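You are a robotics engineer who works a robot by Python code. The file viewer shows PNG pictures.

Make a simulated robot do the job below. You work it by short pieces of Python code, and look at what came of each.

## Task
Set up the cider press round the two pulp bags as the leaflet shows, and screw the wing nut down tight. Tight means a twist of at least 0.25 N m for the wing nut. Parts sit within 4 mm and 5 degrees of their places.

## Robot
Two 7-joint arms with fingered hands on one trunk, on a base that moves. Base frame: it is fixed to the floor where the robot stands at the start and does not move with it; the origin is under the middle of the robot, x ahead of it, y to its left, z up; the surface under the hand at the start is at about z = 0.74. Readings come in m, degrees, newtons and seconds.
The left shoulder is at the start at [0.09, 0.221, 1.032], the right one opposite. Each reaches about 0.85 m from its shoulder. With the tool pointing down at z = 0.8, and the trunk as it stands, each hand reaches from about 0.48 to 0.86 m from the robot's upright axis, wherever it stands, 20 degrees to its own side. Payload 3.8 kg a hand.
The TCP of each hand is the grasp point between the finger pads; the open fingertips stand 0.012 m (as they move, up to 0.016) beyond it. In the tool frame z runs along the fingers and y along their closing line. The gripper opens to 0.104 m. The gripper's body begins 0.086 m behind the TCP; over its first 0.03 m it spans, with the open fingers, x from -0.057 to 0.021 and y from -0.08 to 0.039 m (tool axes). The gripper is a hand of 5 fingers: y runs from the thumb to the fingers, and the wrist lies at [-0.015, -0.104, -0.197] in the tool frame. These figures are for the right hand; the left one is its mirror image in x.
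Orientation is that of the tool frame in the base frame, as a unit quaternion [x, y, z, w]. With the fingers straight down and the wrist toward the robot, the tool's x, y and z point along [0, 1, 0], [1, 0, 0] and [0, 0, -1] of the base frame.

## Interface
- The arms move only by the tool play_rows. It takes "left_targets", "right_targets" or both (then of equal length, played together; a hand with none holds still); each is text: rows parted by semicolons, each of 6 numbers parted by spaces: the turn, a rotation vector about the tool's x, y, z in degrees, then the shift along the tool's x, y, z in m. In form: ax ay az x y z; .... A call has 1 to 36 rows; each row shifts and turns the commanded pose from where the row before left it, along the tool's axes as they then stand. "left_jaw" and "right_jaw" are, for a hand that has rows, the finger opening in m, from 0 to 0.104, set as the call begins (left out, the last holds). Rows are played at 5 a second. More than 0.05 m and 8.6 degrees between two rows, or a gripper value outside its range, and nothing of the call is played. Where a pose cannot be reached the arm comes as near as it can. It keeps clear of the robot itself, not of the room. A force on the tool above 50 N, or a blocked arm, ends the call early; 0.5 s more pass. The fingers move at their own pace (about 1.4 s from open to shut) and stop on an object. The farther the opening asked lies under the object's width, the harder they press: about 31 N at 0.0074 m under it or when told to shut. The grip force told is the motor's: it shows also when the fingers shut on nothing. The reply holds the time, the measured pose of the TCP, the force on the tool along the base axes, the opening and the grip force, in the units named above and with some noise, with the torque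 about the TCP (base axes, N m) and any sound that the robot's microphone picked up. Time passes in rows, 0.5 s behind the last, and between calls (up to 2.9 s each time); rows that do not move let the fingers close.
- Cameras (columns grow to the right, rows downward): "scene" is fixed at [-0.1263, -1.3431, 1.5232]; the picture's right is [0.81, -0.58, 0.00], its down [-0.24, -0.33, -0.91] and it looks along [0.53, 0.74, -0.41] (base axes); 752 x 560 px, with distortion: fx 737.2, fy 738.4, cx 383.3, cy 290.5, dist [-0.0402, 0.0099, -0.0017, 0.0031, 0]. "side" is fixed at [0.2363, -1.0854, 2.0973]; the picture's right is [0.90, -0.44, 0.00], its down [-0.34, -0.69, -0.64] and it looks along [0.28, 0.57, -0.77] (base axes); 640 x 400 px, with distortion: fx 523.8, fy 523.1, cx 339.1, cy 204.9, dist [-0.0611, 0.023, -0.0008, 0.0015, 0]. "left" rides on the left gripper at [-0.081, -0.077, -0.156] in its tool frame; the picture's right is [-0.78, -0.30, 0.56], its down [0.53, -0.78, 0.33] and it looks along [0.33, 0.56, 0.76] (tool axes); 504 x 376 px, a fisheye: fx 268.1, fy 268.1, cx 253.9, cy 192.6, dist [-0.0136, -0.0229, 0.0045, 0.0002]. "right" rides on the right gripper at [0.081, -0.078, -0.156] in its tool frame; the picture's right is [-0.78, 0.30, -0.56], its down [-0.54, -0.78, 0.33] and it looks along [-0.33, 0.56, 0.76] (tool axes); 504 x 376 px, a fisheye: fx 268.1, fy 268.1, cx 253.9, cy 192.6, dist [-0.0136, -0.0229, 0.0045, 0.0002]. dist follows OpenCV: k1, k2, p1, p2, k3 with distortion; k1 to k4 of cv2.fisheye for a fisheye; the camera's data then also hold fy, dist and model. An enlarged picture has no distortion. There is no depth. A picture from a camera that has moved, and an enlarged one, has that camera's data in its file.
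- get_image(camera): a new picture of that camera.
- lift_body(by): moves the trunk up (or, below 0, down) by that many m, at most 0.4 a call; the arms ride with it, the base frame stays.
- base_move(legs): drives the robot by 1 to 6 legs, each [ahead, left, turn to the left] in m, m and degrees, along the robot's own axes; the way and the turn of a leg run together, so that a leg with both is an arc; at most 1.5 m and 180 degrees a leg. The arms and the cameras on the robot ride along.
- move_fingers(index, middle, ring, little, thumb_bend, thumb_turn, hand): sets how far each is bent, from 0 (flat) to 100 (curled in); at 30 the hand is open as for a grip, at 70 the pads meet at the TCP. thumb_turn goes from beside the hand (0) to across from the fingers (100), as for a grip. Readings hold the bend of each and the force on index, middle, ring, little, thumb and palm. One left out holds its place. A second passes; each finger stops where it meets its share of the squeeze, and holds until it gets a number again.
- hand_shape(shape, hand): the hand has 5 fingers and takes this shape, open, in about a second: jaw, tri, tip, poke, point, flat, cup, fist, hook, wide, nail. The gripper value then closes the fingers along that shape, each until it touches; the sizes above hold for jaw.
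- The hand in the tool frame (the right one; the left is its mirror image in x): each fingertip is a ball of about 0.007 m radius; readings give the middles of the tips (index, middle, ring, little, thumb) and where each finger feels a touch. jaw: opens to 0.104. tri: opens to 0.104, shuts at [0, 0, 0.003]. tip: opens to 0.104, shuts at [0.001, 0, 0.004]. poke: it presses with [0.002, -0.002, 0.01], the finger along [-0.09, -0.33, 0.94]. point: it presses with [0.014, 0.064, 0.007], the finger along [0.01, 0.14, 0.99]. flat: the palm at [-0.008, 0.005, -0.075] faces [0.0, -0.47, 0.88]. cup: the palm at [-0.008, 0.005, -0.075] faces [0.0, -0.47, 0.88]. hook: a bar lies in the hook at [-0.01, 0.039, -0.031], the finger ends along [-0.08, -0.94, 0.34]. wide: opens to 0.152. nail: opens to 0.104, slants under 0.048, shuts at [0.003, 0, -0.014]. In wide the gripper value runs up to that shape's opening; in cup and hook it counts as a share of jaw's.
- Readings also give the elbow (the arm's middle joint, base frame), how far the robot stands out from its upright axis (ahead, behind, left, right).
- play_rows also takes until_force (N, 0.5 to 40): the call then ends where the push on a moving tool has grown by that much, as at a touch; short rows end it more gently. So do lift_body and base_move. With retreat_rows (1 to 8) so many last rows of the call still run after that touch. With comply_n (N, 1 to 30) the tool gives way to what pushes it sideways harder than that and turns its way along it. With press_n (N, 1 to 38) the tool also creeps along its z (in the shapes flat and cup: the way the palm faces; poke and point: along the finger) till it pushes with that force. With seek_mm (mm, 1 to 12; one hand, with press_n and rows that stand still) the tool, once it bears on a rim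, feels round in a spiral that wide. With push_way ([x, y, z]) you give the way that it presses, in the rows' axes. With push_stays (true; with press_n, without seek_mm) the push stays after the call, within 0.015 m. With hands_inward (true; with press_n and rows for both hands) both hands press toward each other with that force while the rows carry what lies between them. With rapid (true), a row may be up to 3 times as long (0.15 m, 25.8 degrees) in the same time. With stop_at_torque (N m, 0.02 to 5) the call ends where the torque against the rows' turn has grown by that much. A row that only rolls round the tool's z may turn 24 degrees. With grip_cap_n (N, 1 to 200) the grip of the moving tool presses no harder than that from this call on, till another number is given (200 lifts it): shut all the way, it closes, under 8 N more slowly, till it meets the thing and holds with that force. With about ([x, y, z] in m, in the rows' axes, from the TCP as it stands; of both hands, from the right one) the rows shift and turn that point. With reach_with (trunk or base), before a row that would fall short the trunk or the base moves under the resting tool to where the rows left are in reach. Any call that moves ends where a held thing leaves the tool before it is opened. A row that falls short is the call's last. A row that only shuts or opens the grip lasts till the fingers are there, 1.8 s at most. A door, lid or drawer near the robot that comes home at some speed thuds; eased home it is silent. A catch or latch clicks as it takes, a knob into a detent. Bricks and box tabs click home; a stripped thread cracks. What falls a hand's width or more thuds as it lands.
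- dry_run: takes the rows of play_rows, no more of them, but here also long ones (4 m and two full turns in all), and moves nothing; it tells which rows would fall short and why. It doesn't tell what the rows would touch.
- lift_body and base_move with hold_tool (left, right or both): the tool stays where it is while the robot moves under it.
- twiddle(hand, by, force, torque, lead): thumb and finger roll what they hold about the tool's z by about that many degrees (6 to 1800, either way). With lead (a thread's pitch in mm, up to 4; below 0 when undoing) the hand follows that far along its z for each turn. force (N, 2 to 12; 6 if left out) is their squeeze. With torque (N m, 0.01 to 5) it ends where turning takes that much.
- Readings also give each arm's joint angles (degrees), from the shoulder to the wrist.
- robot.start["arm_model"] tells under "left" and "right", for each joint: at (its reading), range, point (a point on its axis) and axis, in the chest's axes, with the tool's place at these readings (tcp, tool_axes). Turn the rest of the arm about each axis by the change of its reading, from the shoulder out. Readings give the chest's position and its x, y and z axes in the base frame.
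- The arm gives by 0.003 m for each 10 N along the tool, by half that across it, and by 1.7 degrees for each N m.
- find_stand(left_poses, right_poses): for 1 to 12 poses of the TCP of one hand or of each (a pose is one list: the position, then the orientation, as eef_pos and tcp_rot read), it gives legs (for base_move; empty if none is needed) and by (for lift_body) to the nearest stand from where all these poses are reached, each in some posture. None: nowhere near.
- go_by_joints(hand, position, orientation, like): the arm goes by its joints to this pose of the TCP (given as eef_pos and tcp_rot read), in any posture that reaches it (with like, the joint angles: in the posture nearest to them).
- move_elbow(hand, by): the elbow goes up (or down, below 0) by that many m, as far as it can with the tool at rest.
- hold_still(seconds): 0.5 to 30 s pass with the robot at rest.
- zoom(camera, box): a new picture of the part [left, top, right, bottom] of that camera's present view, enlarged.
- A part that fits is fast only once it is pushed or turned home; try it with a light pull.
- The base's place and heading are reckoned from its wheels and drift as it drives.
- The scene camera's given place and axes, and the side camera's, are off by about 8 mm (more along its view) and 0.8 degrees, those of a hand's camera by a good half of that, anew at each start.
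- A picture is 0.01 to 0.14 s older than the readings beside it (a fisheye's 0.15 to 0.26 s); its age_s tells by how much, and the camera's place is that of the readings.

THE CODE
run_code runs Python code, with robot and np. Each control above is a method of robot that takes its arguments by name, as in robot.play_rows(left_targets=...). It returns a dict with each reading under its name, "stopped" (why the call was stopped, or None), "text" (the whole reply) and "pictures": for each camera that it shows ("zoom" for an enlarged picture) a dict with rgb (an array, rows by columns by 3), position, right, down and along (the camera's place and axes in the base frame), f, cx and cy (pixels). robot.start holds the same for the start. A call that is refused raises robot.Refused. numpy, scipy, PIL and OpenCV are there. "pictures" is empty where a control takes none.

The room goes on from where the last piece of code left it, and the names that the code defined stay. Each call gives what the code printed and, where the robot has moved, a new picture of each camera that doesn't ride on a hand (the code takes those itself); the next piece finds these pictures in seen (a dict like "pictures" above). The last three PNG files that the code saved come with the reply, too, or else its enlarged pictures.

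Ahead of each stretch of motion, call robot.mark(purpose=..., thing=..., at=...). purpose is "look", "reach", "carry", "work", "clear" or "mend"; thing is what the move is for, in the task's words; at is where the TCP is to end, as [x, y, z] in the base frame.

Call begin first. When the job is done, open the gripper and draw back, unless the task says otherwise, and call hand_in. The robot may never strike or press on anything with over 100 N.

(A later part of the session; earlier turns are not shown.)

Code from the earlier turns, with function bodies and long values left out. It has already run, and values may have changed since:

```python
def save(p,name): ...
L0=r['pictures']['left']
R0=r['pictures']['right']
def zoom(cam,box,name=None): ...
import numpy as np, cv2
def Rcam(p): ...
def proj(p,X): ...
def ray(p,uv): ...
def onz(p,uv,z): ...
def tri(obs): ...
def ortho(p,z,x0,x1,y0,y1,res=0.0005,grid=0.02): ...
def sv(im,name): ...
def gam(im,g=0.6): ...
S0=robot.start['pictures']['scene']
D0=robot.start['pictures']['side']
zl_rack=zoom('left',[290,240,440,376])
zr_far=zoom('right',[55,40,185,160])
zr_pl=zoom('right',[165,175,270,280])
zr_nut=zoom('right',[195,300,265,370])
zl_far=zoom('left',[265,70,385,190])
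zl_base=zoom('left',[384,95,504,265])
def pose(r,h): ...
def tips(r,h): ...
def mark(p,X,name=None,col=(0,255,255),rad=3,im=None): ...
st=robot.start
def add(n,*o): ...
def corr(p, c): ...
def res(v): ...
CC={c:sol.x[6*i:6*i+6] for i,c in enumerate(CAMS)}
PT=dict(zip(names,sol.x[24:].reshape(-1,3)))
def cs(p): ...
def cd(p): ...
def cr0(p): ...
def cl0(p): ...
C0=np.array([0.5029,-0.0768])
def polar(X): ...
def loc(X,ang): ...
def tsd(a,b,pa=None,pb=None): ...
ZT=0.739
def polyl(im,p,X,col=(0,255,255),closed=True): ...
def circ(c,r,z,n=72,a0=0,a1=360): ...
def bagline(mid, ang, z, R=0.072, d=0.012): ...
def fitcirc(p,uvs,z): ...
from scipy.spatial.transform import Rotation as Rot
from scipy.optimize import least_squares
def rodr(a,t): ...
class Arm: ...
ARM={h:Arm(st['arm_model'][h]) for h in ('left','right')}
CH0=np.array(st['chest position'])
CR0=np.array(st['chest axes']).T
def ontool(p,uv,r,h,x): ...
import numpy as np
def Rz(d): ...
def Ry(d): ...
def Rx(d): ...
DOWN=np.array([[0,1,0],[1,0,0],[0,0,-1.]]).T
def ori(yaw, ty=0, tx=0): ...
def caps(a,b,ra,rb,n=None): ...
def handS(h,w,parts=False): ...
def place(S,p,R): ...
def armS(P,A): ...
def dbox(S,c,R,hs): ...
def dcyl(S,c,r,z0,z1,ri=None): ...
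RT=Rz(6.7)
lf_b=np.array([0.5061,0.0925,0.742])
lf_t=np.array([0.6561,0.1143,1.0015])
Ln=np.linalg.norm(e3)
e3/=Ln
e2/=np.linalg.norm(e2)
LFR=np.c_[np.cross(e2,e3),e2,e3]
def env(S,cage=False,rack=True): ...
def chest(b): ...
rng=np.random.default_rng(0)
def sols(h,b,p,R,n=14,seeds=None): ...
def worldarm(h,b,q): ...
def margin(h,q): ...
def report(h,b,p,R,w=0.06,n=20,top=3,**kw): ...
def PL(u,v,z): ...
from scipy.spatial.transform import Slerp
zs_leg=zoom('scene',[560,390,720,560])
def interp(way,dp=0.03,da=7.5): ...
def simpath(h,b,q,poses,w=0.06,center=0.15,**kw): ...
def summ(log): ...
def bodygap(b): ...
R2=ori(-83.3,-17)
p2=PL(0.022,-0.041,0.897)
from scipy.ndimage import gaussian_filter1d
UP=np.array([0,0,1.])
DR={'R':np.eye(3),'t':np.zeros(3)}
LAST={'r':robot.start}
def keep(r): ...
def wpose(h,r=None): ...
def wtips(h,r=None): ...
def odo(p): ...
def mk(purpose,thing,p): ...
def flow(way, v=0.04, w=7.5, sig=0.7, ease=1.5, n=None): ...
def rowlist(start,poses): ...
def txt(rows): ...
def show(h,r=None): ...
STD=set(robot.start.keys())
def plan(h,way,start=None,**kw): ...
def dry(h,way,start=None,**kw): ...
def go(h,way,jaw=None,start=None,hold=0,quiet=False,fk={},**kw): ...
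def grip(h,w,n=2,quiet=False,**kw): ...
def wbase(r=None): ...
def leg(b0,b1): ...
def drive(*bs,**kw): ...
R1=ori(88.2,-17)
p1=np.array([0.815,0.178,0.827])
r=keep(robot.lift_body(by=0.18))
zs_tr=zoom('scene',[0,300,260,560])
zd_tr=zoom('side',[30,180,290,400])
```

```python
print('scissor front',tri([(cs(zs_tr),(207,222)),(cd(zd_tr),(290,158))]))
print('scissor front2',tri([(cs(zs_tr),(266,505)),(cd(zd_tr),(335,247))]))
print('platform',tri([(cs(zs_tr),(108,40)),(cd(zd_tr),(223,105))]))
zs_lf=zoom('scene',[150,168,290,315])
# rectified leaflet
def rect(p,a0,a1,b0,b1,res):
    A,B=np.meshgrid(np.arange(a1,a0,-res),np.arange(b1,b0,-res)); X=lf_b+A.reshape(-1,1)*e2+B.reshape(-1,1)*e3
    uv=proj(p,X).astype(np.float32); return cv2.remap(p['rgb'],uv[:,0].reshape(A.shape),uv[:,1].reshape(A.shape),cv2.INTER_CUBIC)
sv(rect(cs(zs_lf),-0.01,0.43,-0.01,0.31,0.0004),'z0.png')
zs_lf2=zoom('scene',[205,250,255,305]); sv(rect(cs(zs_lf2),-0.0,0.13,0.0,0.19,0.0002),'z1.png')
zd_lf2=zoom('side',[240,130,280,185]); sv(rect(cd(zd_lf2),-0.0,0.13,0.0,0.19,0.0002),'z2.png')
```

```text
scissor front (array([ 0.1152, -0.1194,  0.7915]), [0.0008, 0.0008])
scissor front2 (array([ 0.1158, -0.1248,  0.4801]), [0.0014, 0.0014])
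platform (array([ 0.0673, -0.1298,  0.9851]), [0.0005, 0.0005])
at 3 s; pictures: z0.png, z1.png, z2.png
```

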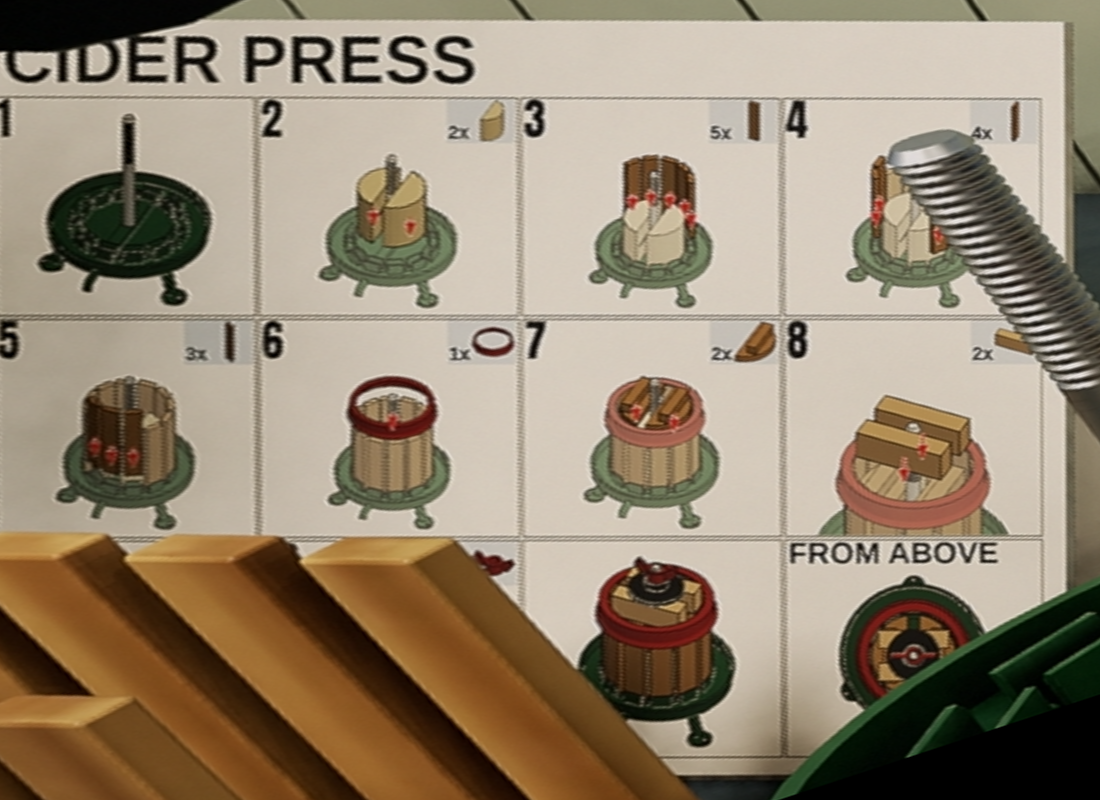

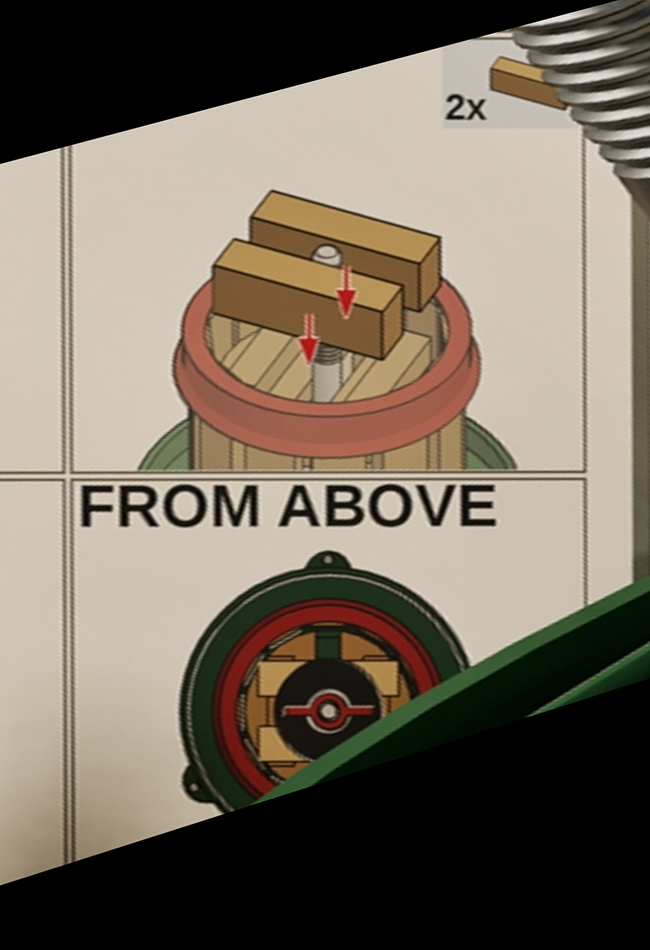

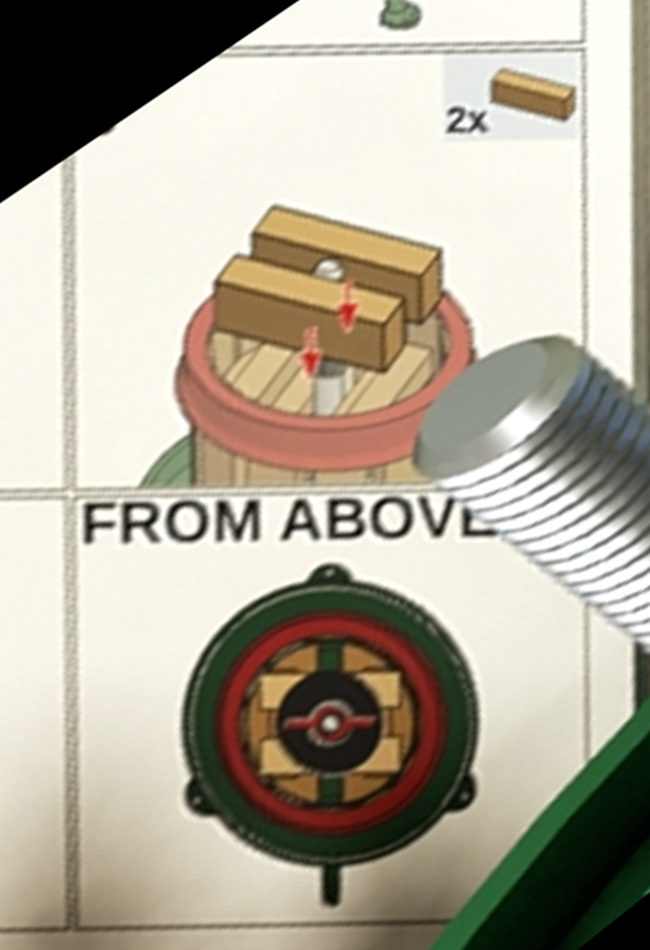

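```python
LIFT=0.18
def chest(b):
    x,y,hd,lift=b; t=lift/0.18
    pitch=max(0.0,16.4+(3.6-16.4)*t); cx=-0.012+(pitch-3.6)/12.8*0.064; cz=1.0434+lift+0.0094*min(t,1.1)
    return np.array([x,y,0])+Rz(hd)@np.array([cx,0,cz]), Rz(hd)@Ry(pitch)
def bodygap(b):
    f=0.19-0.042*b[3]/0.18
    c=np.array([[f,0.14],[f,-0.14],[-f-0.05,0.14],[-f-0.05,-0.14]])@Rz(b[2])[:2,:2].T+np.array(b[:2])
    return ((np.array([0.2215,0.1586])-c)@np.array([np.cos(np.radians(7.1)),np.sin(np.radians(7.1))])).min()
def qnow(h): return np.radians(LAST['r'][h+'_joint angles'])
def fkw(h,b,q):
    c,Rc=chest(b); p,R,_,_=ARM[h].fk(q); return c+Rc@p,Rc@R
print(fkw('left',(0,0,0,0.18),qnow('left'))[0])
for b in [(0.03,-0.15,-45,0.18),(0.035,-0.2,-45,0.18),(0.03,-0.15,-55,0.18),(0.035,-0.2,-55,0.18),(0.03,-0.12,-65,0.18),(0.04,-0.17,-65,0.18)]:
    q=qnow('left'); p,R=fkw('left',b,q)
    lg=simpath('left',b,q,interp([(p,R),(p1+0.1*UP+[-0.02,0,0],R1),(p1,R1)]))
    lg2=simpath('left',b,lg[-1][4],interp([(p1,R1),(p1+[-0.02,-0.02,0.12],R1),(np.array([0.70,-0.08,1.0]),ori(0,-17)),(np.array([0.58,-0.16,1.0]),R2),(p2+[0,-0.01,0.08],R2),(p2,R2)]))
    print(b,'gap %.3f'%bodygap(b)); print('  ',summ(lg),np.round(lg[-1][5],2)); print('  ',summ(lg2),np.round(lg2[-1][5],2))
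```

```text
[0.4646 0.1813 1.3473]
(0.03, -0.15, -45, 0.18) gap 0.027
   err 0.000 marg 3 clear leaflet 0.024 @28/29 end [ 53.  76. -82.  52.  58. -63. 133.] [0.46 0.13 1.17]
   err 0.000 marg 30 clear leaflet 0.041 @0/35 end [ 58. 101. -84. 108. 134. -42. -55.] [0.4  0.21 1.25]
(0.035, -0.2, -45, 0.18) gap 0.028
   err 0.000 marg 3 clear leaflet 0.029 @29/30 end [ 54.  79. -88.  49.  63. -57. 129.] [0.46 0.09 1.18]
   err 0.000 marg 28 clear leaflet 0.045 @0/35 end [ 69. 107. -97. 109. 136. -47. -62.] [0.37 0.18 1.25]
(0.03, -0.15, -55, 0.18) gap 0.035
   err 0.000 marg 1 clear leaflet 0.036 @31/32 end [  60.   90. -105.   58.   70.  -54.  138.] [0.48 0.11 1.21]
   err 0.000 marg 21 clear leaflet 0.048 @0/35 end [  80.  117. -108.  113.  132.  -44.  -57.] [0.39 0.2  1.25]
(0.035, -0.2, -55, 0.18) gap 0.036
   err 0.000 marg 1 clear leaflet 0.040 @32/33 end [  65.   91. -115.   54.   75.  -48.  134.] [0.48 0.06 1.21]
   err 0.000 marg 15 clear leaflet 0.050 @0/35 end [  87.  125. -113.  112.  129.  -52.  -62.] [0.35 0.17 1.23]
(0.03, -0.12, -65, 0.18) gap 0.046
   err 0.004 marg 0 clear leaflet 0.039 @32/33 end [  80.  102. -128.   63.   69.  -53.  142.] [0.49 0.11 1.22]
   err 0.000 marg 10 clear leaflet 0.048 @0/35 end [  89.  131. -115.  116.  125.  -47.  -53.] [0.38 0.21 1.23]
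(0.04, -0.17, -65, 0.18) gap 0.042
   err 0.012 marg 0 clear leaflet 0.033 @34/35 end [ 102.  112. -137.   61.   59.  -55.  134.] [0.47 0.09 1.2 ]
   err 0.000 marg 2 clear leaflet 0.047 @0/35 end [  93.  141. -116.  116.  123.  -55.  -58.] [0.35 0.18 1.22]
at 3 s; pictures: none, as the robot has not moved
```

```python
mk('reach','pulp bag',p1)
r=drive((0.028,-0.18,-45))
r=keep(robot.hand_shape(shape='tri',hand='left')); print(r['text'])
# hand camera mount corrections, in the camera's own axes
MOUNT={}
for h,P0 in (('left',L0),('right',R0)):
    Rc=Rcam(P0); MOUNT[h]=np.r_[Rc@CC[h][:3],Rc@CC[h][3:]]
def ch(p,h,raw=None):
    # p: picture of a hand camera (plain or enlarged, same axes) -> true world
    Rc=Rcam(raw or p); q=corr(p,np.r_[Rc.T@MOUNT[h][:3],Rc.T@MOUNT[h][3:]])
    R=Rcam(q)@DR['R'].T; q['right'],q['down'],q['along']=R; q['position']=DR['R']@q['position']+DR['t']; return q
print(Rcam(L0),Rcam(zl_far))
def hc(h): return robot.get_image(camera=h)['pictures'][h]
L1=hc('left'); sv(L1,'l0.png'); Rr1=hc('right'); sv(Rr1,'r0.png')
```

```text
[[0.0967, -0.1598, -44.9]] None [  0.026   -0.1822 -43.5   ]
time_s: 6.8
left_eef_pos: [0.4912, -0.373, 1.349]
left_tcp_rot: [0.919, 0.394, -0.001, -0.002]
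left_contact_force: [0.2, 0.3, -0.3]
left_moment: [0.04, -0.03, -0.01]
left_gripper_width: 0.1019
left_grip_force: 0.1
left_shape: tri
left_bend: [31.0, 30.0, 93.0, 92.0, 30.0, 97.0]
left_finger forces: [0.0, 0.1, 0.0, 0.0, 0.0, 0.0]
left_fingertips: [[-0.0085, 0.0582, 0.0027], [0.0093, 0.0586, 0.0037], [0.025, -0.0072, -0.0524], [0.0376, -0.0097, -0.056], [-0.0003, -0.059, 0.0028]]
left_joint angles: [106.3, 39.9, -49.3, 96.2, 72.7, -115.4, 45.7]
left_elbow: [0.4858, -0.076, 1.3015]
right_eef_pos: [0.2823, -0.7135, 1.3276]
right_tcp_rot: [0.92, 0.393, 0.001, 0.002]
right_contact_force: [-0.8, 0.4, -0.9]
right_moment: [0.0, 0.01, 0.0]
right_gripper_width: 0.1037
right_grip_force: 0.0
right_shape: jaw
right_bend: [30.0, 30.0, 30.0, 30.0, 30.0, 97.0]
right_finger forces: [0.0, 0.1, 0.0, 0.0, 0.1, 0.0]
right_fingertips: [[0.0061, 0.0581, 0.0025], [-0.0108, 0.0587, 0.0047], [-0.0284, 0.0586, 0.0006], [-0.0429, 0.0567, -0.0191], [0.0004, -0.0584, 0.0016]]
right_joint angles: [110.6, 40.2, -62.8, 81.2, -107.5, 100.8, -144.4]
right_elbow: [-0.0564, -0.641, 1.3127]
trunk travel left (down, up): [-0.305, 0.152]
robot x, y, heading: [0.026, -0.1821, -43.5]
stands out: [0.626, 0.387, 0.471, 0.467]
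chest position: [0.0206, -0.1747, 1.2339]
chest axes: [[0.7216, -0.6895, -0.0623], [0.6909, 0.723, 0.0], [0.045, -0.0431, 0.9981]]
[[-0.2941 -0.776  -0.5579]
 [-0.7779  0.5335 -0.332 ]
 [ 0.5553  0.3364 -0.7606]] [[-0.2941 -0.776  -0.5579]
 [-0.7779  0.5335 -0.332 ]
 [ 0.5553  0.3364 -0.7606]]
at 7 s; pictures: scene, side, l0.png, r0.png
```

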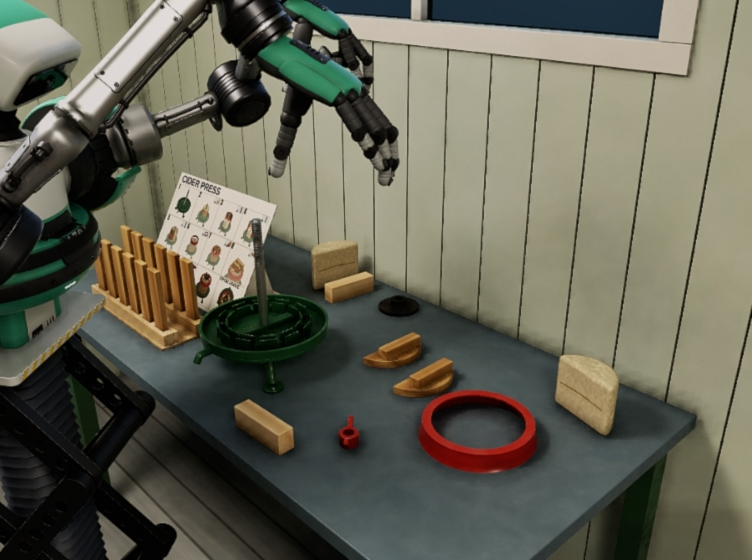

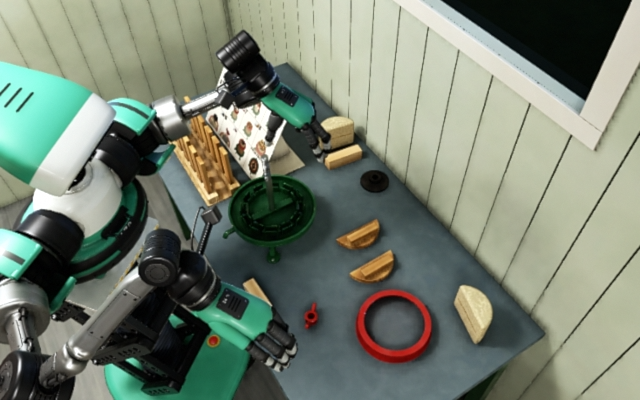

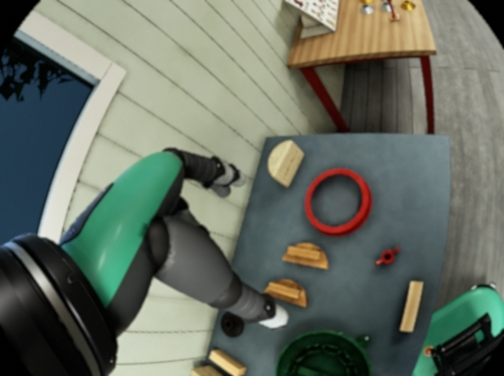

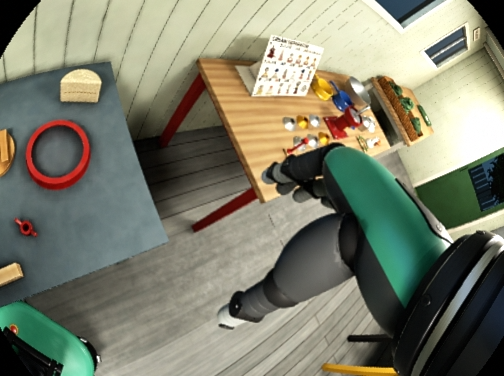

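```python
open('loc.py','w').write('''
from scipy.ndimage import map_coordinates, gaussian_filter
def seg(a,b,step=0.004,trim=0.003):
    a=np.array(a,float); b=np.array(b,float); L=np.linalg.norm(b-a); t=(b-a)/L; s=np.linspace(trim,L-trim,max(2,int(L/step)))
    return np.c_[a+s[:,None]*t,np.tile(t,(len(s),1))]
def quad(ps,**k): return np.vstack([seg(ps[i],ps[(i+1)%len(ps)],**k) for i in range(len(ps))])
def ring(c,r,z,n=60,a0=0,a1=360):
    a=np.radians(np.linspace(a0,a1,n,endpoint=False)); return np.c_[c[0]+r*np.cos(a),c[1]+r*np.sin(a),np.full(n,z),-np.sin(a),np.cos(a),np.zeros(n)]
def rectE(c,ang,lx,ly,**k):
    R=Rz(ang); return quad([np.array(c)+R@np.array([sx*lx/2,sy*ly/2,0]) for sx,sy in ((-1,-1),(1,-1),(1,1),(-1,1))],**k)
def gradim(p,s=1.0):
    if '_g' not in p:
        im=(p['rgb'].astype(np.float32)/255)**0.7; p['_g']=np.stack([gaussian_filter(im[...,k],s) for k in range(3)])
    return p['_g']
def edgehits(p,E,L,minstr=0.006,prior=None):
    # p corrected picture; returns indices, hit points (px), normals
    g=gradim(p); H,W=g.shape[1:]; u=proj(p,E[:,:3]); t=proj(p,E[:,:3]+1e-4*E[:,3:6])-u; t/=np.linalg.norm(t,axis=1)[:,None]+1e-12; n=np.c_[-t[:,1],t[:,0]]
    front=((E[:,:3]-p['position'])@np.array(p['along']))>0.02
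    ok=front&(u[:,0]>L+2)&(u[:,0]<W-L-3)&(u[:,1]>L+2)&(u[:,1]<H-L-3); idx=np.where(ok)[0]
    if not len(idx): return idx,np.zeros((0,2)),np.zeros((0,2))
    s=np.arange(-L-1,L+1.01,0.5); pr=0
    for off in (-1.5,0,1.5):
        xy=u[idx,None,:]+s[None,:,None]*n[idx,None,:]+off*t[idx,None,:]
        pr=pr+np.stack([map_coordinates(g[k],[xy[...,1],xy[...,0]],order=1) for k in range(3)],-1)/3
    d=np.linalg.norm(pr[:,2:]-pr[:,:-2],axis=-1); s=s[1:-1]; dw=d*np.exp(-0.5*(s/(prior or L))**2)
    j=dw.argmax(1); good=(j>0)&(j<len(s)-1); j=np.clip(j,1,len(s)-2); r=np.arange(len(idx))
    a,b,c=d[r,j-1],d[r,j],d[r,j+1]; good&=(b>minstr)
    so=s[j]+0.5*np.clip(0.5*(a-c)/np.minimum(a-2*b+c,-1e-9),-1,1)
    return idx[good],(u[idx]+so[:,None]*n[idx])[good],n[idx][good]
def hidden(p,X,Ss):
    # is the line of sight blocked by any of the spheres Ss
    o=np.array(p['position']); d=X-o; L=np.linalg.norm(d,axis=1); d=d/L[:,None]; v=Ss[:,:3]-o; t=d@v.T
    dist2=(v**2).sum(1)[None,:]-t**2
    return ((dist2<(Ss[:,3]*1.15+0.002)[None,:]**2)&(t>0.03)&(t<L[:,None])).any(1)
def robotS(r=None):
    r=r or LAST['r']; out=[]
    c=DR['R']@np.array(r['chest position'])+DR['t']; Rc=DR['R']@np.array(r['chest axes']).T
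    for h in ('left','right'):
        S=handS(h,r[h+'_gripper_width'],True); S.pop('cam'); out.append(place(np.vstack(list(S.values())),*wpose(h,r)))
        p,R,P,A=ARM[h].fk(np.radians(r[h+'_joint angles'])); out.append(armS(c+P@Rc.T,A@Rc.T))
    return np.vstack(out)
def overlay(p,E,name=None,col=(0,255,255),g=1.0,scale=1):
    im=gam(p['rgb'],g) if g!=1 else p['rgb'].copy()
    if scale!=1: im=cv2.resize(im,None,fx=scale,fy=scale,interpolation=cv2.INTER_CUBIC)
    front=((E[:,:3]-p['position'])@np.array(p['along']))>0.02
    for u in (proj(p,E[front,:3])+0.5)*scale-0.5:
        if abs(u).max()<5000: cv2.circle(im,(int(round(u[0]*16)),int(round(u[1]*16))),12,col,-1,cv2.LINE_AA,4)
    if name: sv(im,name)
    return im
def zoomat(cam,X,pad=0.25,minsz=None,cam0=None):
    # enlarged picture round the world points X, corrected to the true world
    if cam in ('scene','side'):
        f=cs if cam=='scene' else cd; p=f(S0 if cam=='scene' else D0)
    else:
        f=lambda q: ch(q,cam); p=f(cam0 or hc(cam))
    H,W=p['rgb'].shape[:2]; u=proj(p,np.atleast_2d(X)[:,:3]); lo=u.min(0); hi=u.max(0); c=(lo+hi)/2; sz=(hi-lo)*(1+pad)
    m=minsz or W/7; sz=np.maximum(sz,[m,m*H/W] if cam in ('scene','side') else [m*0.7,m*0.7])
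    box=[max(0,c[0]-sz[0]/2),max(0,c[1]-sz[1]/2),min(W,c[0]+sz[0]/2),min(H,c[1]+sz[1]/2)]
    if box[2]-box[0]<12 or box[3]-box[1]<12: return None
    raw=zoom(cam,[int(round(x)) for x in box]); q=f(raw); q['raw']=raw; return q
def moved(p,x,c):
    dR=Rot.from_rotvec([0,0,x[2]]).as_matrix(); q=dict(p); R=Rcam(p)@dR.T; q['right'],q['down'],q['along']=R
    q['position']=c+dR@(np.array(p['position'])-c)+np.array([x[0],x[1],x[3] if len(x)>3 else 0]); return q
def fitdrift(items,c,Ls=(6,3,2),x0=None,dz=False,unit=None):
    # items: (picture, edges); L in mm
    x=np.zeros(4 if dz else 3) if x0 is None else np.array(x0,float)
    for p,E in items: gradim(p)
    for Lmm in Ls:
        data=[]
        for p,E in items:
            q=moved(p,x,c); dist=np.linalg.norm(E[:,:3].mean(0)-q['position']); m=E[:,:3].mean(0); e=np.cross(m-q['position'],[0.3,0.5,0.1]); e/=np.linalg.norm(e)
            k=np.linalg.norm(proj(q,m+0.001*e)-proj(q,m))
            i,hit,n=edgehits(q,E,max(2,Lmm*k)); data.append((p,E[i,:3],hit,n,k))
        f=lambda x: np.concatenate([((proj(moved(p,x,c),X)-hit)*n).sum(1)/k for p,X,hit,n,k in data if len(X)])
        s=least_squares(f,x,loss='cauchy',f_scale=Lmm*0.2,x_scale=0.001); x=s.x
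    e=np.abs(f(x)); return x,(len(e),float(np.median(e)),float((e<0.7).mean())),data
def applydrift(x,c):
    dR=Rot.from_rotvec([0,0,x[2]]).as_matrix(); DR['R']=dR@DR['R']; DR['t']=c+dR@(DR['t']-c)+np.array([x[0],x[1],0])
''')
exec(open('loc.py').read())
LM={}
LM['A']=quad([PT[k] for k in ('A_t00','A_t10','A_t11','A_t01')]); LM['B']=quad([PT[k] for k in ('B_t00','B_t10','B_t11','B_t01')])
for k in ('P1','P2'): LM[k]=np.vstack([quad([PT[k+'_h'+j] for j in ('00','10','11','01')]),seg(PT[k+'_c0'],PT[k+'_c1'])])
HC=np.array([0.6704,-0.5607]); LM['hoop']=np.vstack([ring(HC,0.0846,0.770)])
LM['washer']=ring([0.8816,-0.0562],0.0497,0.747,40)
LM['nut']=np.vstack([ring([0.4708,-0.4401],0.0101,0.7614,16),ring([0.4708,-0.4401],0.0171,0.7614,20)])
allE=np.vstack(list(LM.values()))
sv(np.hstack([overlay(ch(L1,'left'),allE,scale=2)[200:,400:],overlay(ch(Rr1,'right'),allE,scale=2)[200:,:400]]),'z0.png')
```

```text
at 7 s; pictures: z0.png
```

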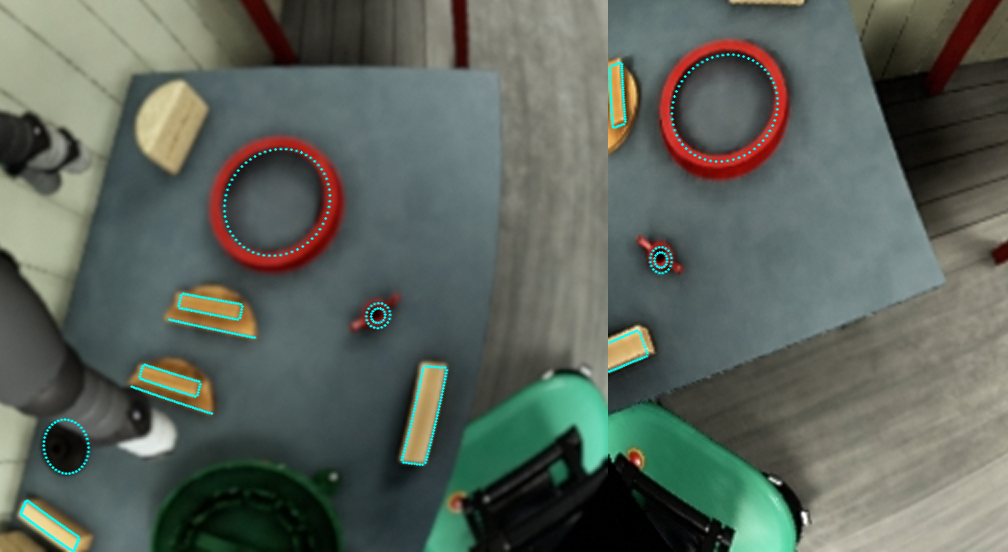

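```python
def loc(h,keys,Ls=(6,3,1.5),apply=True,name='z0.png',dz=False,g=1.0):
    cam0=hc(h); RS=robotS(); items=[]; pc=ch(cam0,h)
    for k in keys:
        E=LM[k] if isinstance(k,str) else k
        u=proj(pc,E[:,:3]); vis=(~hidden(pc,E[:,:3],RS))&(((E[:,:3]-pc['position'])@pc['along'])>0.03)&(u[:,0]>5)&(u[:,0]<498)&(u[:,1]>5)&(u[:,1]<370)&(np.hypot(u[:,0]-254,u[:,1]-192)<275)
        if vis.sum()<12: continue
        p=zoomat(h,E[vis],cam0=cam0)
        if p is not None: items.append((p,E[vis]))
    c=wpose(h)[0]; x,stat,data=fitdrift(items,c,Ls,dz=dz); print('drift mm',np.round(x[:2]*1e3,2),'deg %.3f'%np.degrees(x[2]),np.round(x[3:]*1e3,2),stat)
    ims=[cv2.resize(overlay(moved(p,x,c),E,g=g),(400,400)) for p,E in items][:6]
    while len(ims)%3: ims.append(np.zeros_like(ims[0]))
    if name: sv(np.vstack([np.hstack(ims[i:i+3]) for i in range(0,len(ims),3)]),name)
    HE.append((h,STAND[0],[(p['raw'],E) for p,E in items],LAST['r']))
    if apply: applydrift(x,c)
    return x
HE=[]; STAND=[1]
x=loc('left',['A','B','P1','P2','hoop','nut'],dz=True)
def check(h,way,w=0.06,**kw):
    b=np.r_[wbase(),LIFT]; ps=plan(h,way)[1]; lg=simpath(h,b,qnow(h),ps,**kw); print('arm',summ(lg),np.round(lg[-1][5],2))
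    D=[env(place(handS(h,w),p,R),**kw) for p,R in ps]; print('hand',{k:round(float(min(d_[k] for d_ in D)),3) for k in D[0]},len(ps),'rows')
R1=ori(88.2,-17); p1=np.array([0.8128,0.1783,0.828])
pre1=p1+np.array([-0.012,0,0.075])
way=[(np.array([0.74,0.02,1.13]),ori(55,-12)),(pre1+[-0.01,-0.01,0.07],R1),(pre1,R1)]
check('left',way+[(p1,R1)],0.085); dry('left',way+[(p1,R1)])
print(p1+np.array(LAST['r']['left_fingertips'])@R1.T)
```

```text
drift mm [-1.6   0.36] deg -0.609 [-4.71] (396, 0.5435567333351659, 0.6792929292929293)
arm err 0.000 marg 1 clear leaflet 0.025 @24/25 end [ 55.  76. -85.  48.  60. -60. 130.] [0.45 0.1  1.17]
hand {'spindle': 0.171, 'base': 0.182, 'leaflet': 0.047, 'rack': 0.277, 'wall': 0.071, 'table': 0.073} 25 rows
12 every row is in reach
left fingertips at the last pose, as now bent (base frame): [[0.819, 0.239, 0.827], [0.803, 0.24, 0.821], [0.77, 0.175, 0.87], [0.757, 0.173, 0.87], [0.808, 0.122, 0.826]]
[[0.8235 0.2362 0.8279]
 [0.8068 0.2371 0.8217]
 [0.7734 0.1723 0.8708]
 [0.7602 0.1702 0.8706]
 [0.8121 0.1193 0.8254]]
at 7 s; pictures: scene, side, z0.png
```

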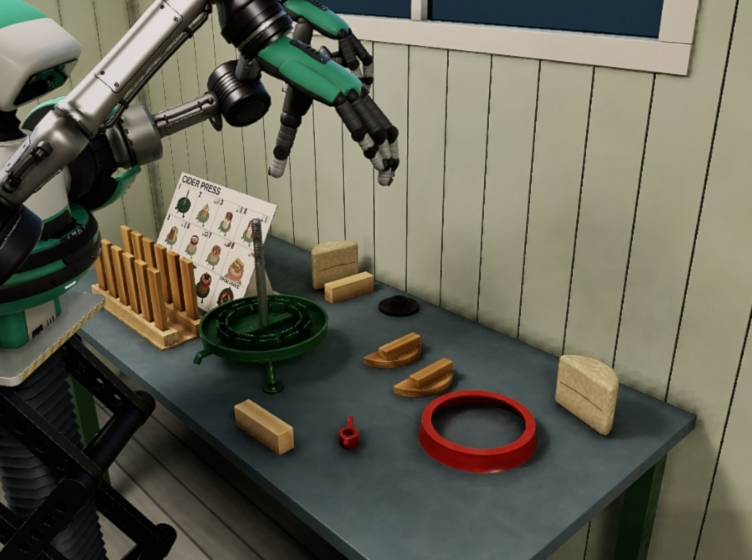

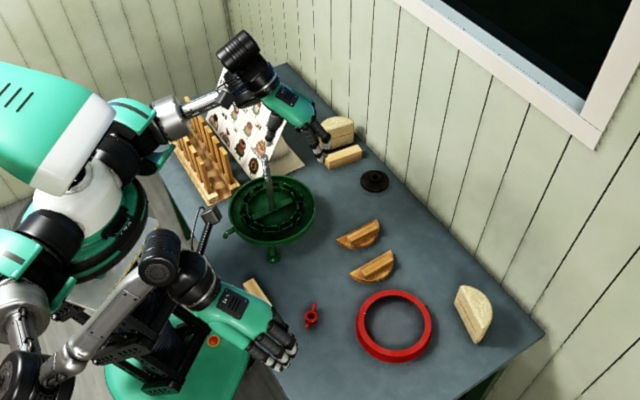

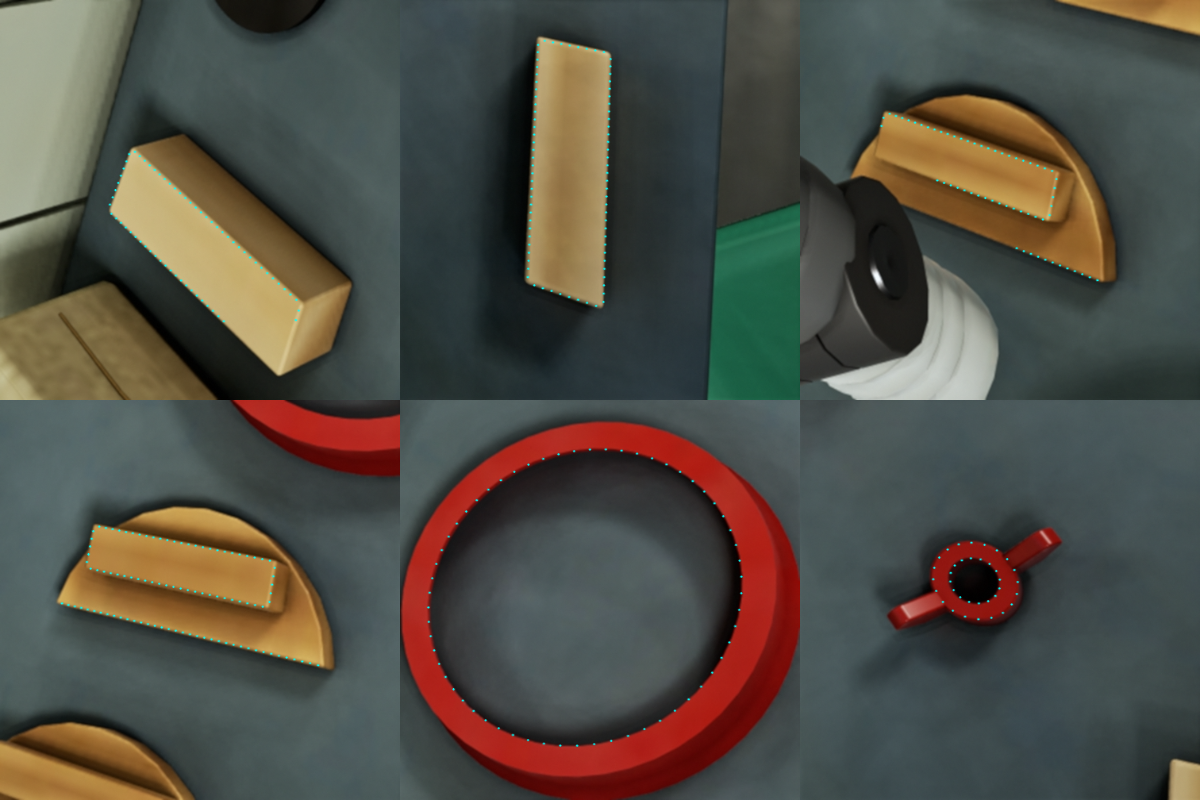

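```python
mk('reach','pulp bag',p1)
r=go('left',way,jaw=0.082); print(r['left_elbow'],r['left_fingertips'],r['chest position'])
L2=hc('left'); sv(overlay(ch(L2,'left'),allE,scale=2),'l0.png')
T=wtips('left')
a=zoomat('scene',np.vstack([T,[p1-0.05*UP]]),pad=0.8); mark(a,T,'z0.png',rad=8)
b_=zoomat('side',np.vstack([T,[p1-0.05*UP]]),pad=0.8); mark(b_,T,'z1.png',rad=8)
```

```text
left t=11.9 stop: None p [0.8004 0.1784 0.9034] yaw 87.9 z [ 0.291 -0.015 -0.957] F [0.1, -0.3, -0.3] M [0.04, -0.02, -0.02] w 0.0817 g 0.1 [0.1, 0.1, 0.1, 0.1, 0.1, 0.0] q [64.6, 89.1, -86.9, 66.1, 57.5, -69.4, 129.6] 
   >> left joints allow a turn about the tool's z of: [150.0, -40.0]
[0.4263, 0.1463, 1.2147] [[-0.0091, 0.0482, 0.0037], [0.0093, 0.0472, 0.0039], [0.0249, -0.0072, -0.0548], [0.0357, -0.0079, -0.0615], [-0.0001, -0.0485, 0.0024]] [0.0209, -0.1745, 1.2317]
at 12 s; pictures: scene, side, l0.png, z0.png, z1.png
```

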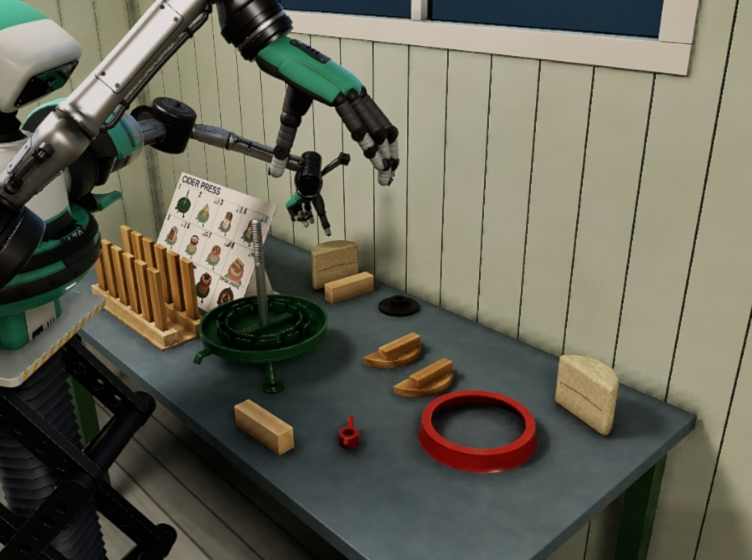

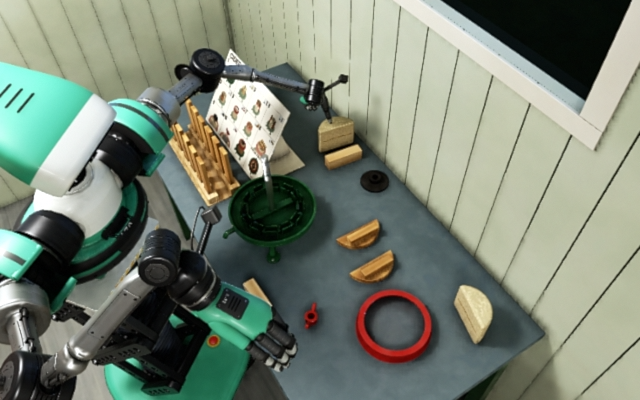

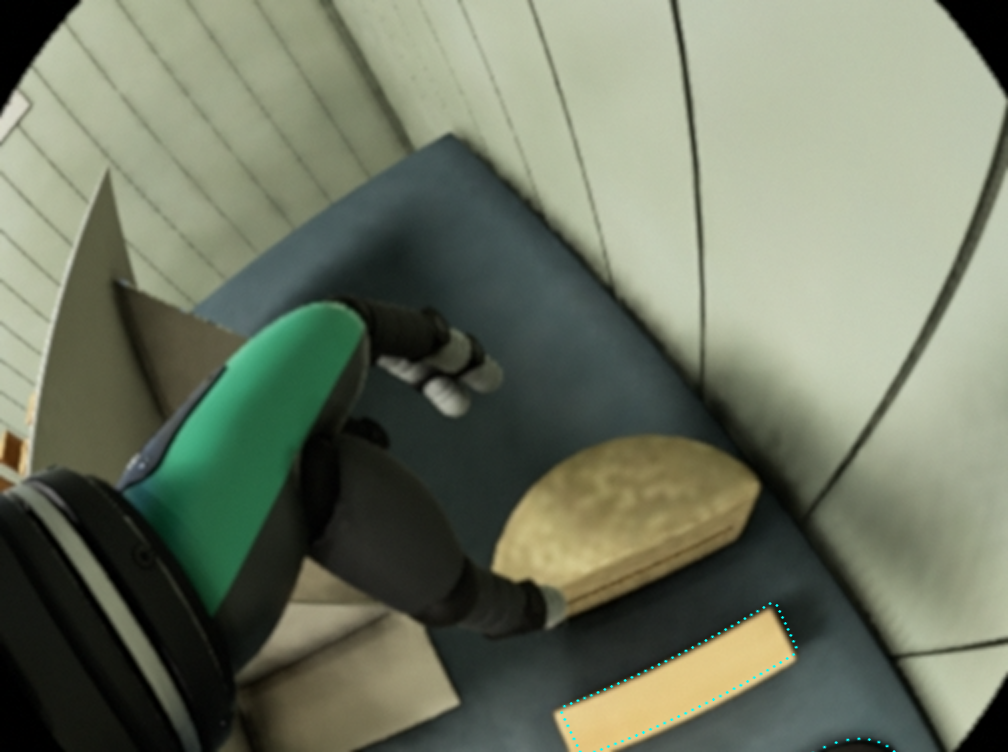

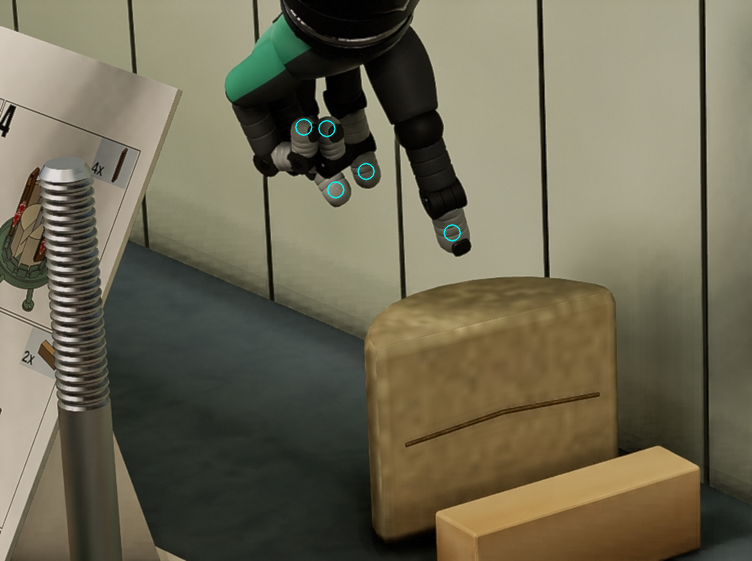

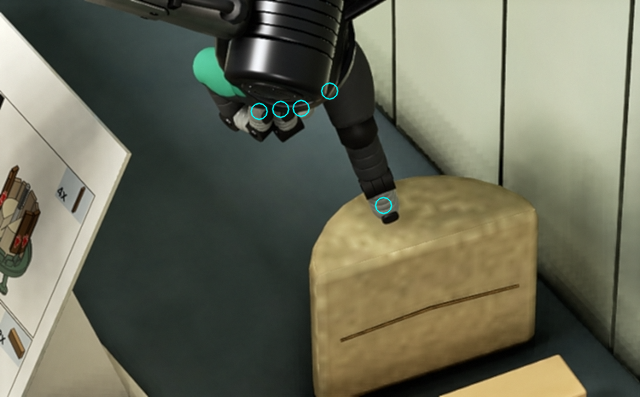

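```python
zt=zoom('left',[200,160,310,330]); im=mark(ch(zt,'left'),wtips('left'),None,rad=10); sv(im,'z1.png')
x=loc('left',['A','washer'],apply=False,dz=True)
print(HE[-1][2][0][0].keys())
for i in range(4):
    rr=robot.get_image(camera='left'); print(rr['pictures']['left']['position'],rr['pictures']['left']['along'],list(rr.keys())[:6])
```

```text
drift mm [4.96 1.67] deg 0.328 [-16.02] (68, 0.15307902720264138, 1.0)
dict_keys(['position', 'right', 'down', 'along', 'f', 'cx', 'cy', 'age_s', 'rgb'])
[0.829  0.1028 1.0757] [-0.0831  0.5552 -0.8275] ['stopped', 'text', 'taken', 'pictures']
[0.829  0.1028 1.0757] [-0.0831  0.5552 -0.8275] ['stopped', 'text', 'taken', 'pictures']
[0.829  0.1028 1.0757] [-0.0831  0.5552 -0.8275] ['stopped', 'text', 'taken', 'pictures']
[0.829  0.1028 1.0757] [-0.0831  0.5552 -0.8275] ['stopped', 'text', 'taken', 'pictures']
at 12 s; pictures: z1.png, z0.png
```

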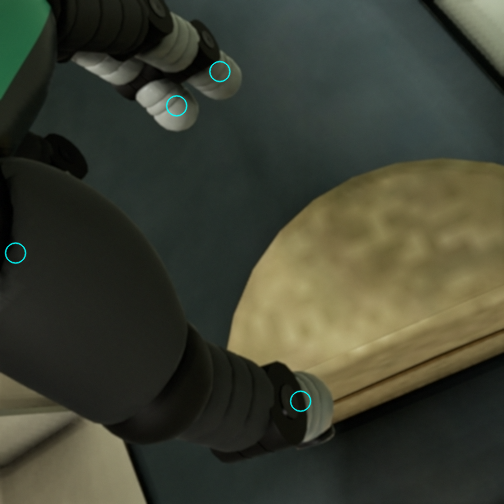

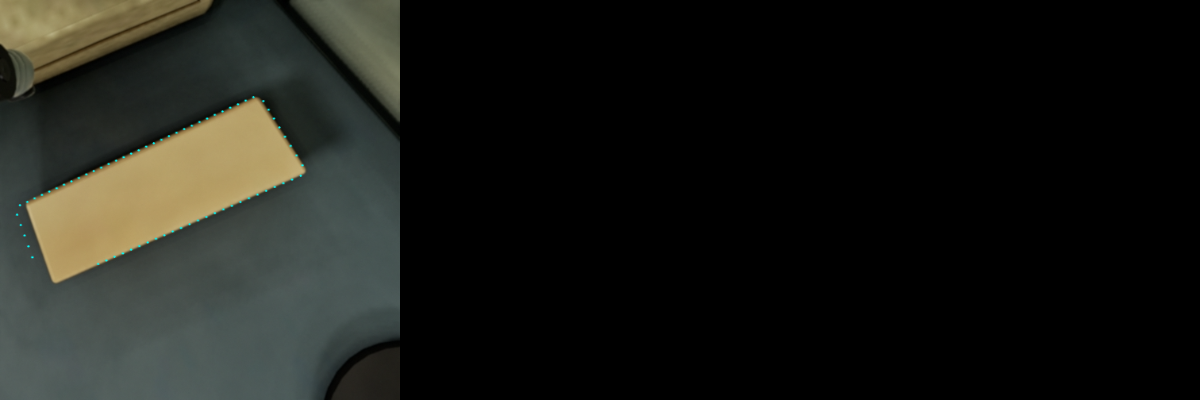

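```python
TIPOBS={'left':[], 'right':[]}
TT=np.array(LAST['r']['left_fingertips']); Pq,Rq=pose(LAST['r'],'left')
for j,uv in ((0,(216,74)),(1,(174,107)),(4,(306,407))): TIPOBS['left'].append((zt,uv,Pq+Rq@TT[j]))
# start pictures as stand 0
stv=np.vstack([rectE(PT[k],6.6,0.014,0.038) for k in ('F0','F1','F2','N0','N1','N2','N3')])
HE.insert(0,('left',0,[(zl_far,np.vstack([LM['A'],LM['washer']])),(zl_base,LM['P1']),(zl_rack,stv)],st))
HE.insert(0,('right',0,[(zr_far,np.vstack([LM['A'],LM['washer']])),(zr_pl,np.vstack([LM['P1'],LM['P2']])),(zr_nut,LM['nut'])],st))
STD_={0:np.zeros(3),1:np.r_[DR['t'][:2],np.arctan2(DR['R'][1,0],DR['R'][0,0])]}
GZ=np.zeros(3)
def camof(raw,m,dv,gz):
    Rc=Rcam(raw); q=corr(raw,np.r_[Rc.T@m[:3],Rc.T@m[3:]]); D=Rot.from_rotvec([gz[1],gz[2],0]).as_matrix()@Rot.from_rotvec([0,0,dv[2]]).as_matrix()
    R=Rcam(q)@D.T; q['right'],q['down'],q['along']=R; c=np.array([0.5,-0.1,0.9]); D0_=Rot.from_rotvec([0,0,dv[2]]).as_matrix(); G=Rot.from_rotvec([gz[1],gz[2],0]).as_matrix()
    q['position']=c+G@(D0_@q['position']+np.array([dv[0],dv[1],0])-c)+np.array([0,0,gz[0]]); return q
def joint(Ls=(5,3,1.5)):
    ks=sorted(STD_); v=np.r_[MOUNT['left'],MOUNT['right'],GZ,np.concatenate([STD_[k] for k in ks])]
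    def un(v): return {'left':v[:6],'right':v[6:12]},v[12:15],{k:v[15+3*i:18+3*i] for i,k in enumerate(ks)}
    for Lmm in Ls:
        M,gz,Dv=un(v); data=[]
        for h,k,items,rr in HE:
            for raw,E in items:
                gradim(raw); q=camof(raw,M[h],Dv[k],gz); m=E[:,:3].mean(0); e=np.cross(m-q['position'],[0.3,0.5,0.1]); e/=np.linalg.norm(e); kk=np.linalg.norm(proj(q,m+0.001*e)-proj(q,m))
                i,hit,n=edgehits(q,E,max(2,Lmm*kk))
                if len(i): data.append((h,k,raw,E[i,:3],hit,n,kk))
        def f(v,split=False):
            M,gz,Dv=un(v); o=[((proj(camof(raw,M[h],Dv[k],gz),X)-hit)*n).sum(1)/kk for h,k,raw,X,hit,n,kk in data]
            if split: return o
            o=[np.sign(e)*np.sqrt(np.log1p((e/(0.25*Lmm))**2))*0.25*Lmm*0.5 for e in o]
            for h in TIPOBS:
                for raw,uv,X in TIPOBS[h]: o.append((proj(camof(raw,M[h],np.zeros(3),np.zeros(3)),X)[0]-uv)/3.8/0.8)
                o.append(M[h][:3]/0.007); o.append(M[h][3:]/0.004)
            o.append(gz/[0.002,0.002,0.002]); o.append(Dv[0]/[0.002,0.002,0.002])
            return np.concatenate(o)
        v=least_squares(f,v,x_scale=0.001).x
    M,gz,Dv=un(v)
    for h in M: print(h,np.degrees(M[h][:3]),M[h][3:]*1e3)
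    print('gz',gz[0]*1e3,np.degrees(gz[1:]),{k:(np.round(d_[:2]*1e3,1),round(np.degrees(d_[2]),3)) for k,d_ in Dv.items()})
    print([(d_[0][0],d_[1],round(float(np.median(np.abs(e))),2)) for d_,e in zip(data,f(v,True))])
    return M,gz,Dv
print(MOUNT,STD_)
M,gz,Dv=joint()
```

```text
{'left': array([ 0.005 ,  0.0062, -0.0004,  0.0004,  0.0008, -0.0066]), 'right': array([-0.0011, -0.0044,  0.001 , -0.005 , -0.0031, -0.0023])} {0: array([0., 0., 0.]), 1: array([ 0.0024,  0.0056, -0.0106])}
left [ 0.185   0.6021 -0.1446] [-0.4977 -0.0144 -3.9083]
right [-0.0949 -0.2298  0.0456] [-3.9778 -3.4666 -2.059 ]
gz -0.800541743153034 [ 0.0148 -0.0414] {0: (array([-0.4,  0.9]), np.float64(-0.014)), 1: (array([4.3, 8.7]), np.float64(-0.768))}
[('r', 0, 0.48), ('r', 0, 0.2), ('r', 0, 0.34), ('l', 0, 1.2), ('l', 0, 0.37), ('l', 0, 0.46), ('l', 1, 0.78), ('l', 1, 0.67), ('l', 1, 0.46), ('l', 1, 0.64), ('l', 1, 0.27), ('l', 1, 0.58), ('l', 1, 0.91)]
at 12 s; pictures: none, as the robot has not moved
```

```python
def setdrift(dv): DR['R']=Rot.from_rotvec([0,0,dv[2]]).as_matrix(); DR['t']=np.array([dv[0],dv[1],0.])
MOUNT.update(M); STD_.update(Dv); setdrift(Dv[1]); print(wpose('left')[0])
mk('reach','pulp bag',p1)
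r=go('left',[(p1+[-0.003,0,0.035],R1),(p1,R1,0.02)],fk=dict(v=0.03)); print(r['left_elbow'])
T=wtips('left')
a=zoomat('scene',np.vstack([T,[p1-0.05*UP]]),pad=0.8); mark(a,T,'z0.png',rad=8)
zt=zoom('left',[180,140,370,330]); mark(ch(zt,'left'),wtips('left'),'z1.png',rad=6)
```

```text
[0.8027 0.1793 0.9034]
left t=13.3 stop: None p [0.813  0.1785 0.8261] yaw 88.3 z [ 0.296 -0.004 -0.955] F [-0.7, -0.3, 0.8] M [0.0, 0.01, -0.01] w 0.0817 g 0.2 [0.1, 0.0, 0.1, 0.0, 0.0, 0.1] q [62.3, 77.1, -97.0, 50.5, 62.6, -59.0, 132.7] 
   >> left joints allow a turn about the tool's z of: [70.0, -20.0]
[0.449, 0.1065, 1.1797]
at 13 s; pictures: scene, side, z0.png, z1.png
```

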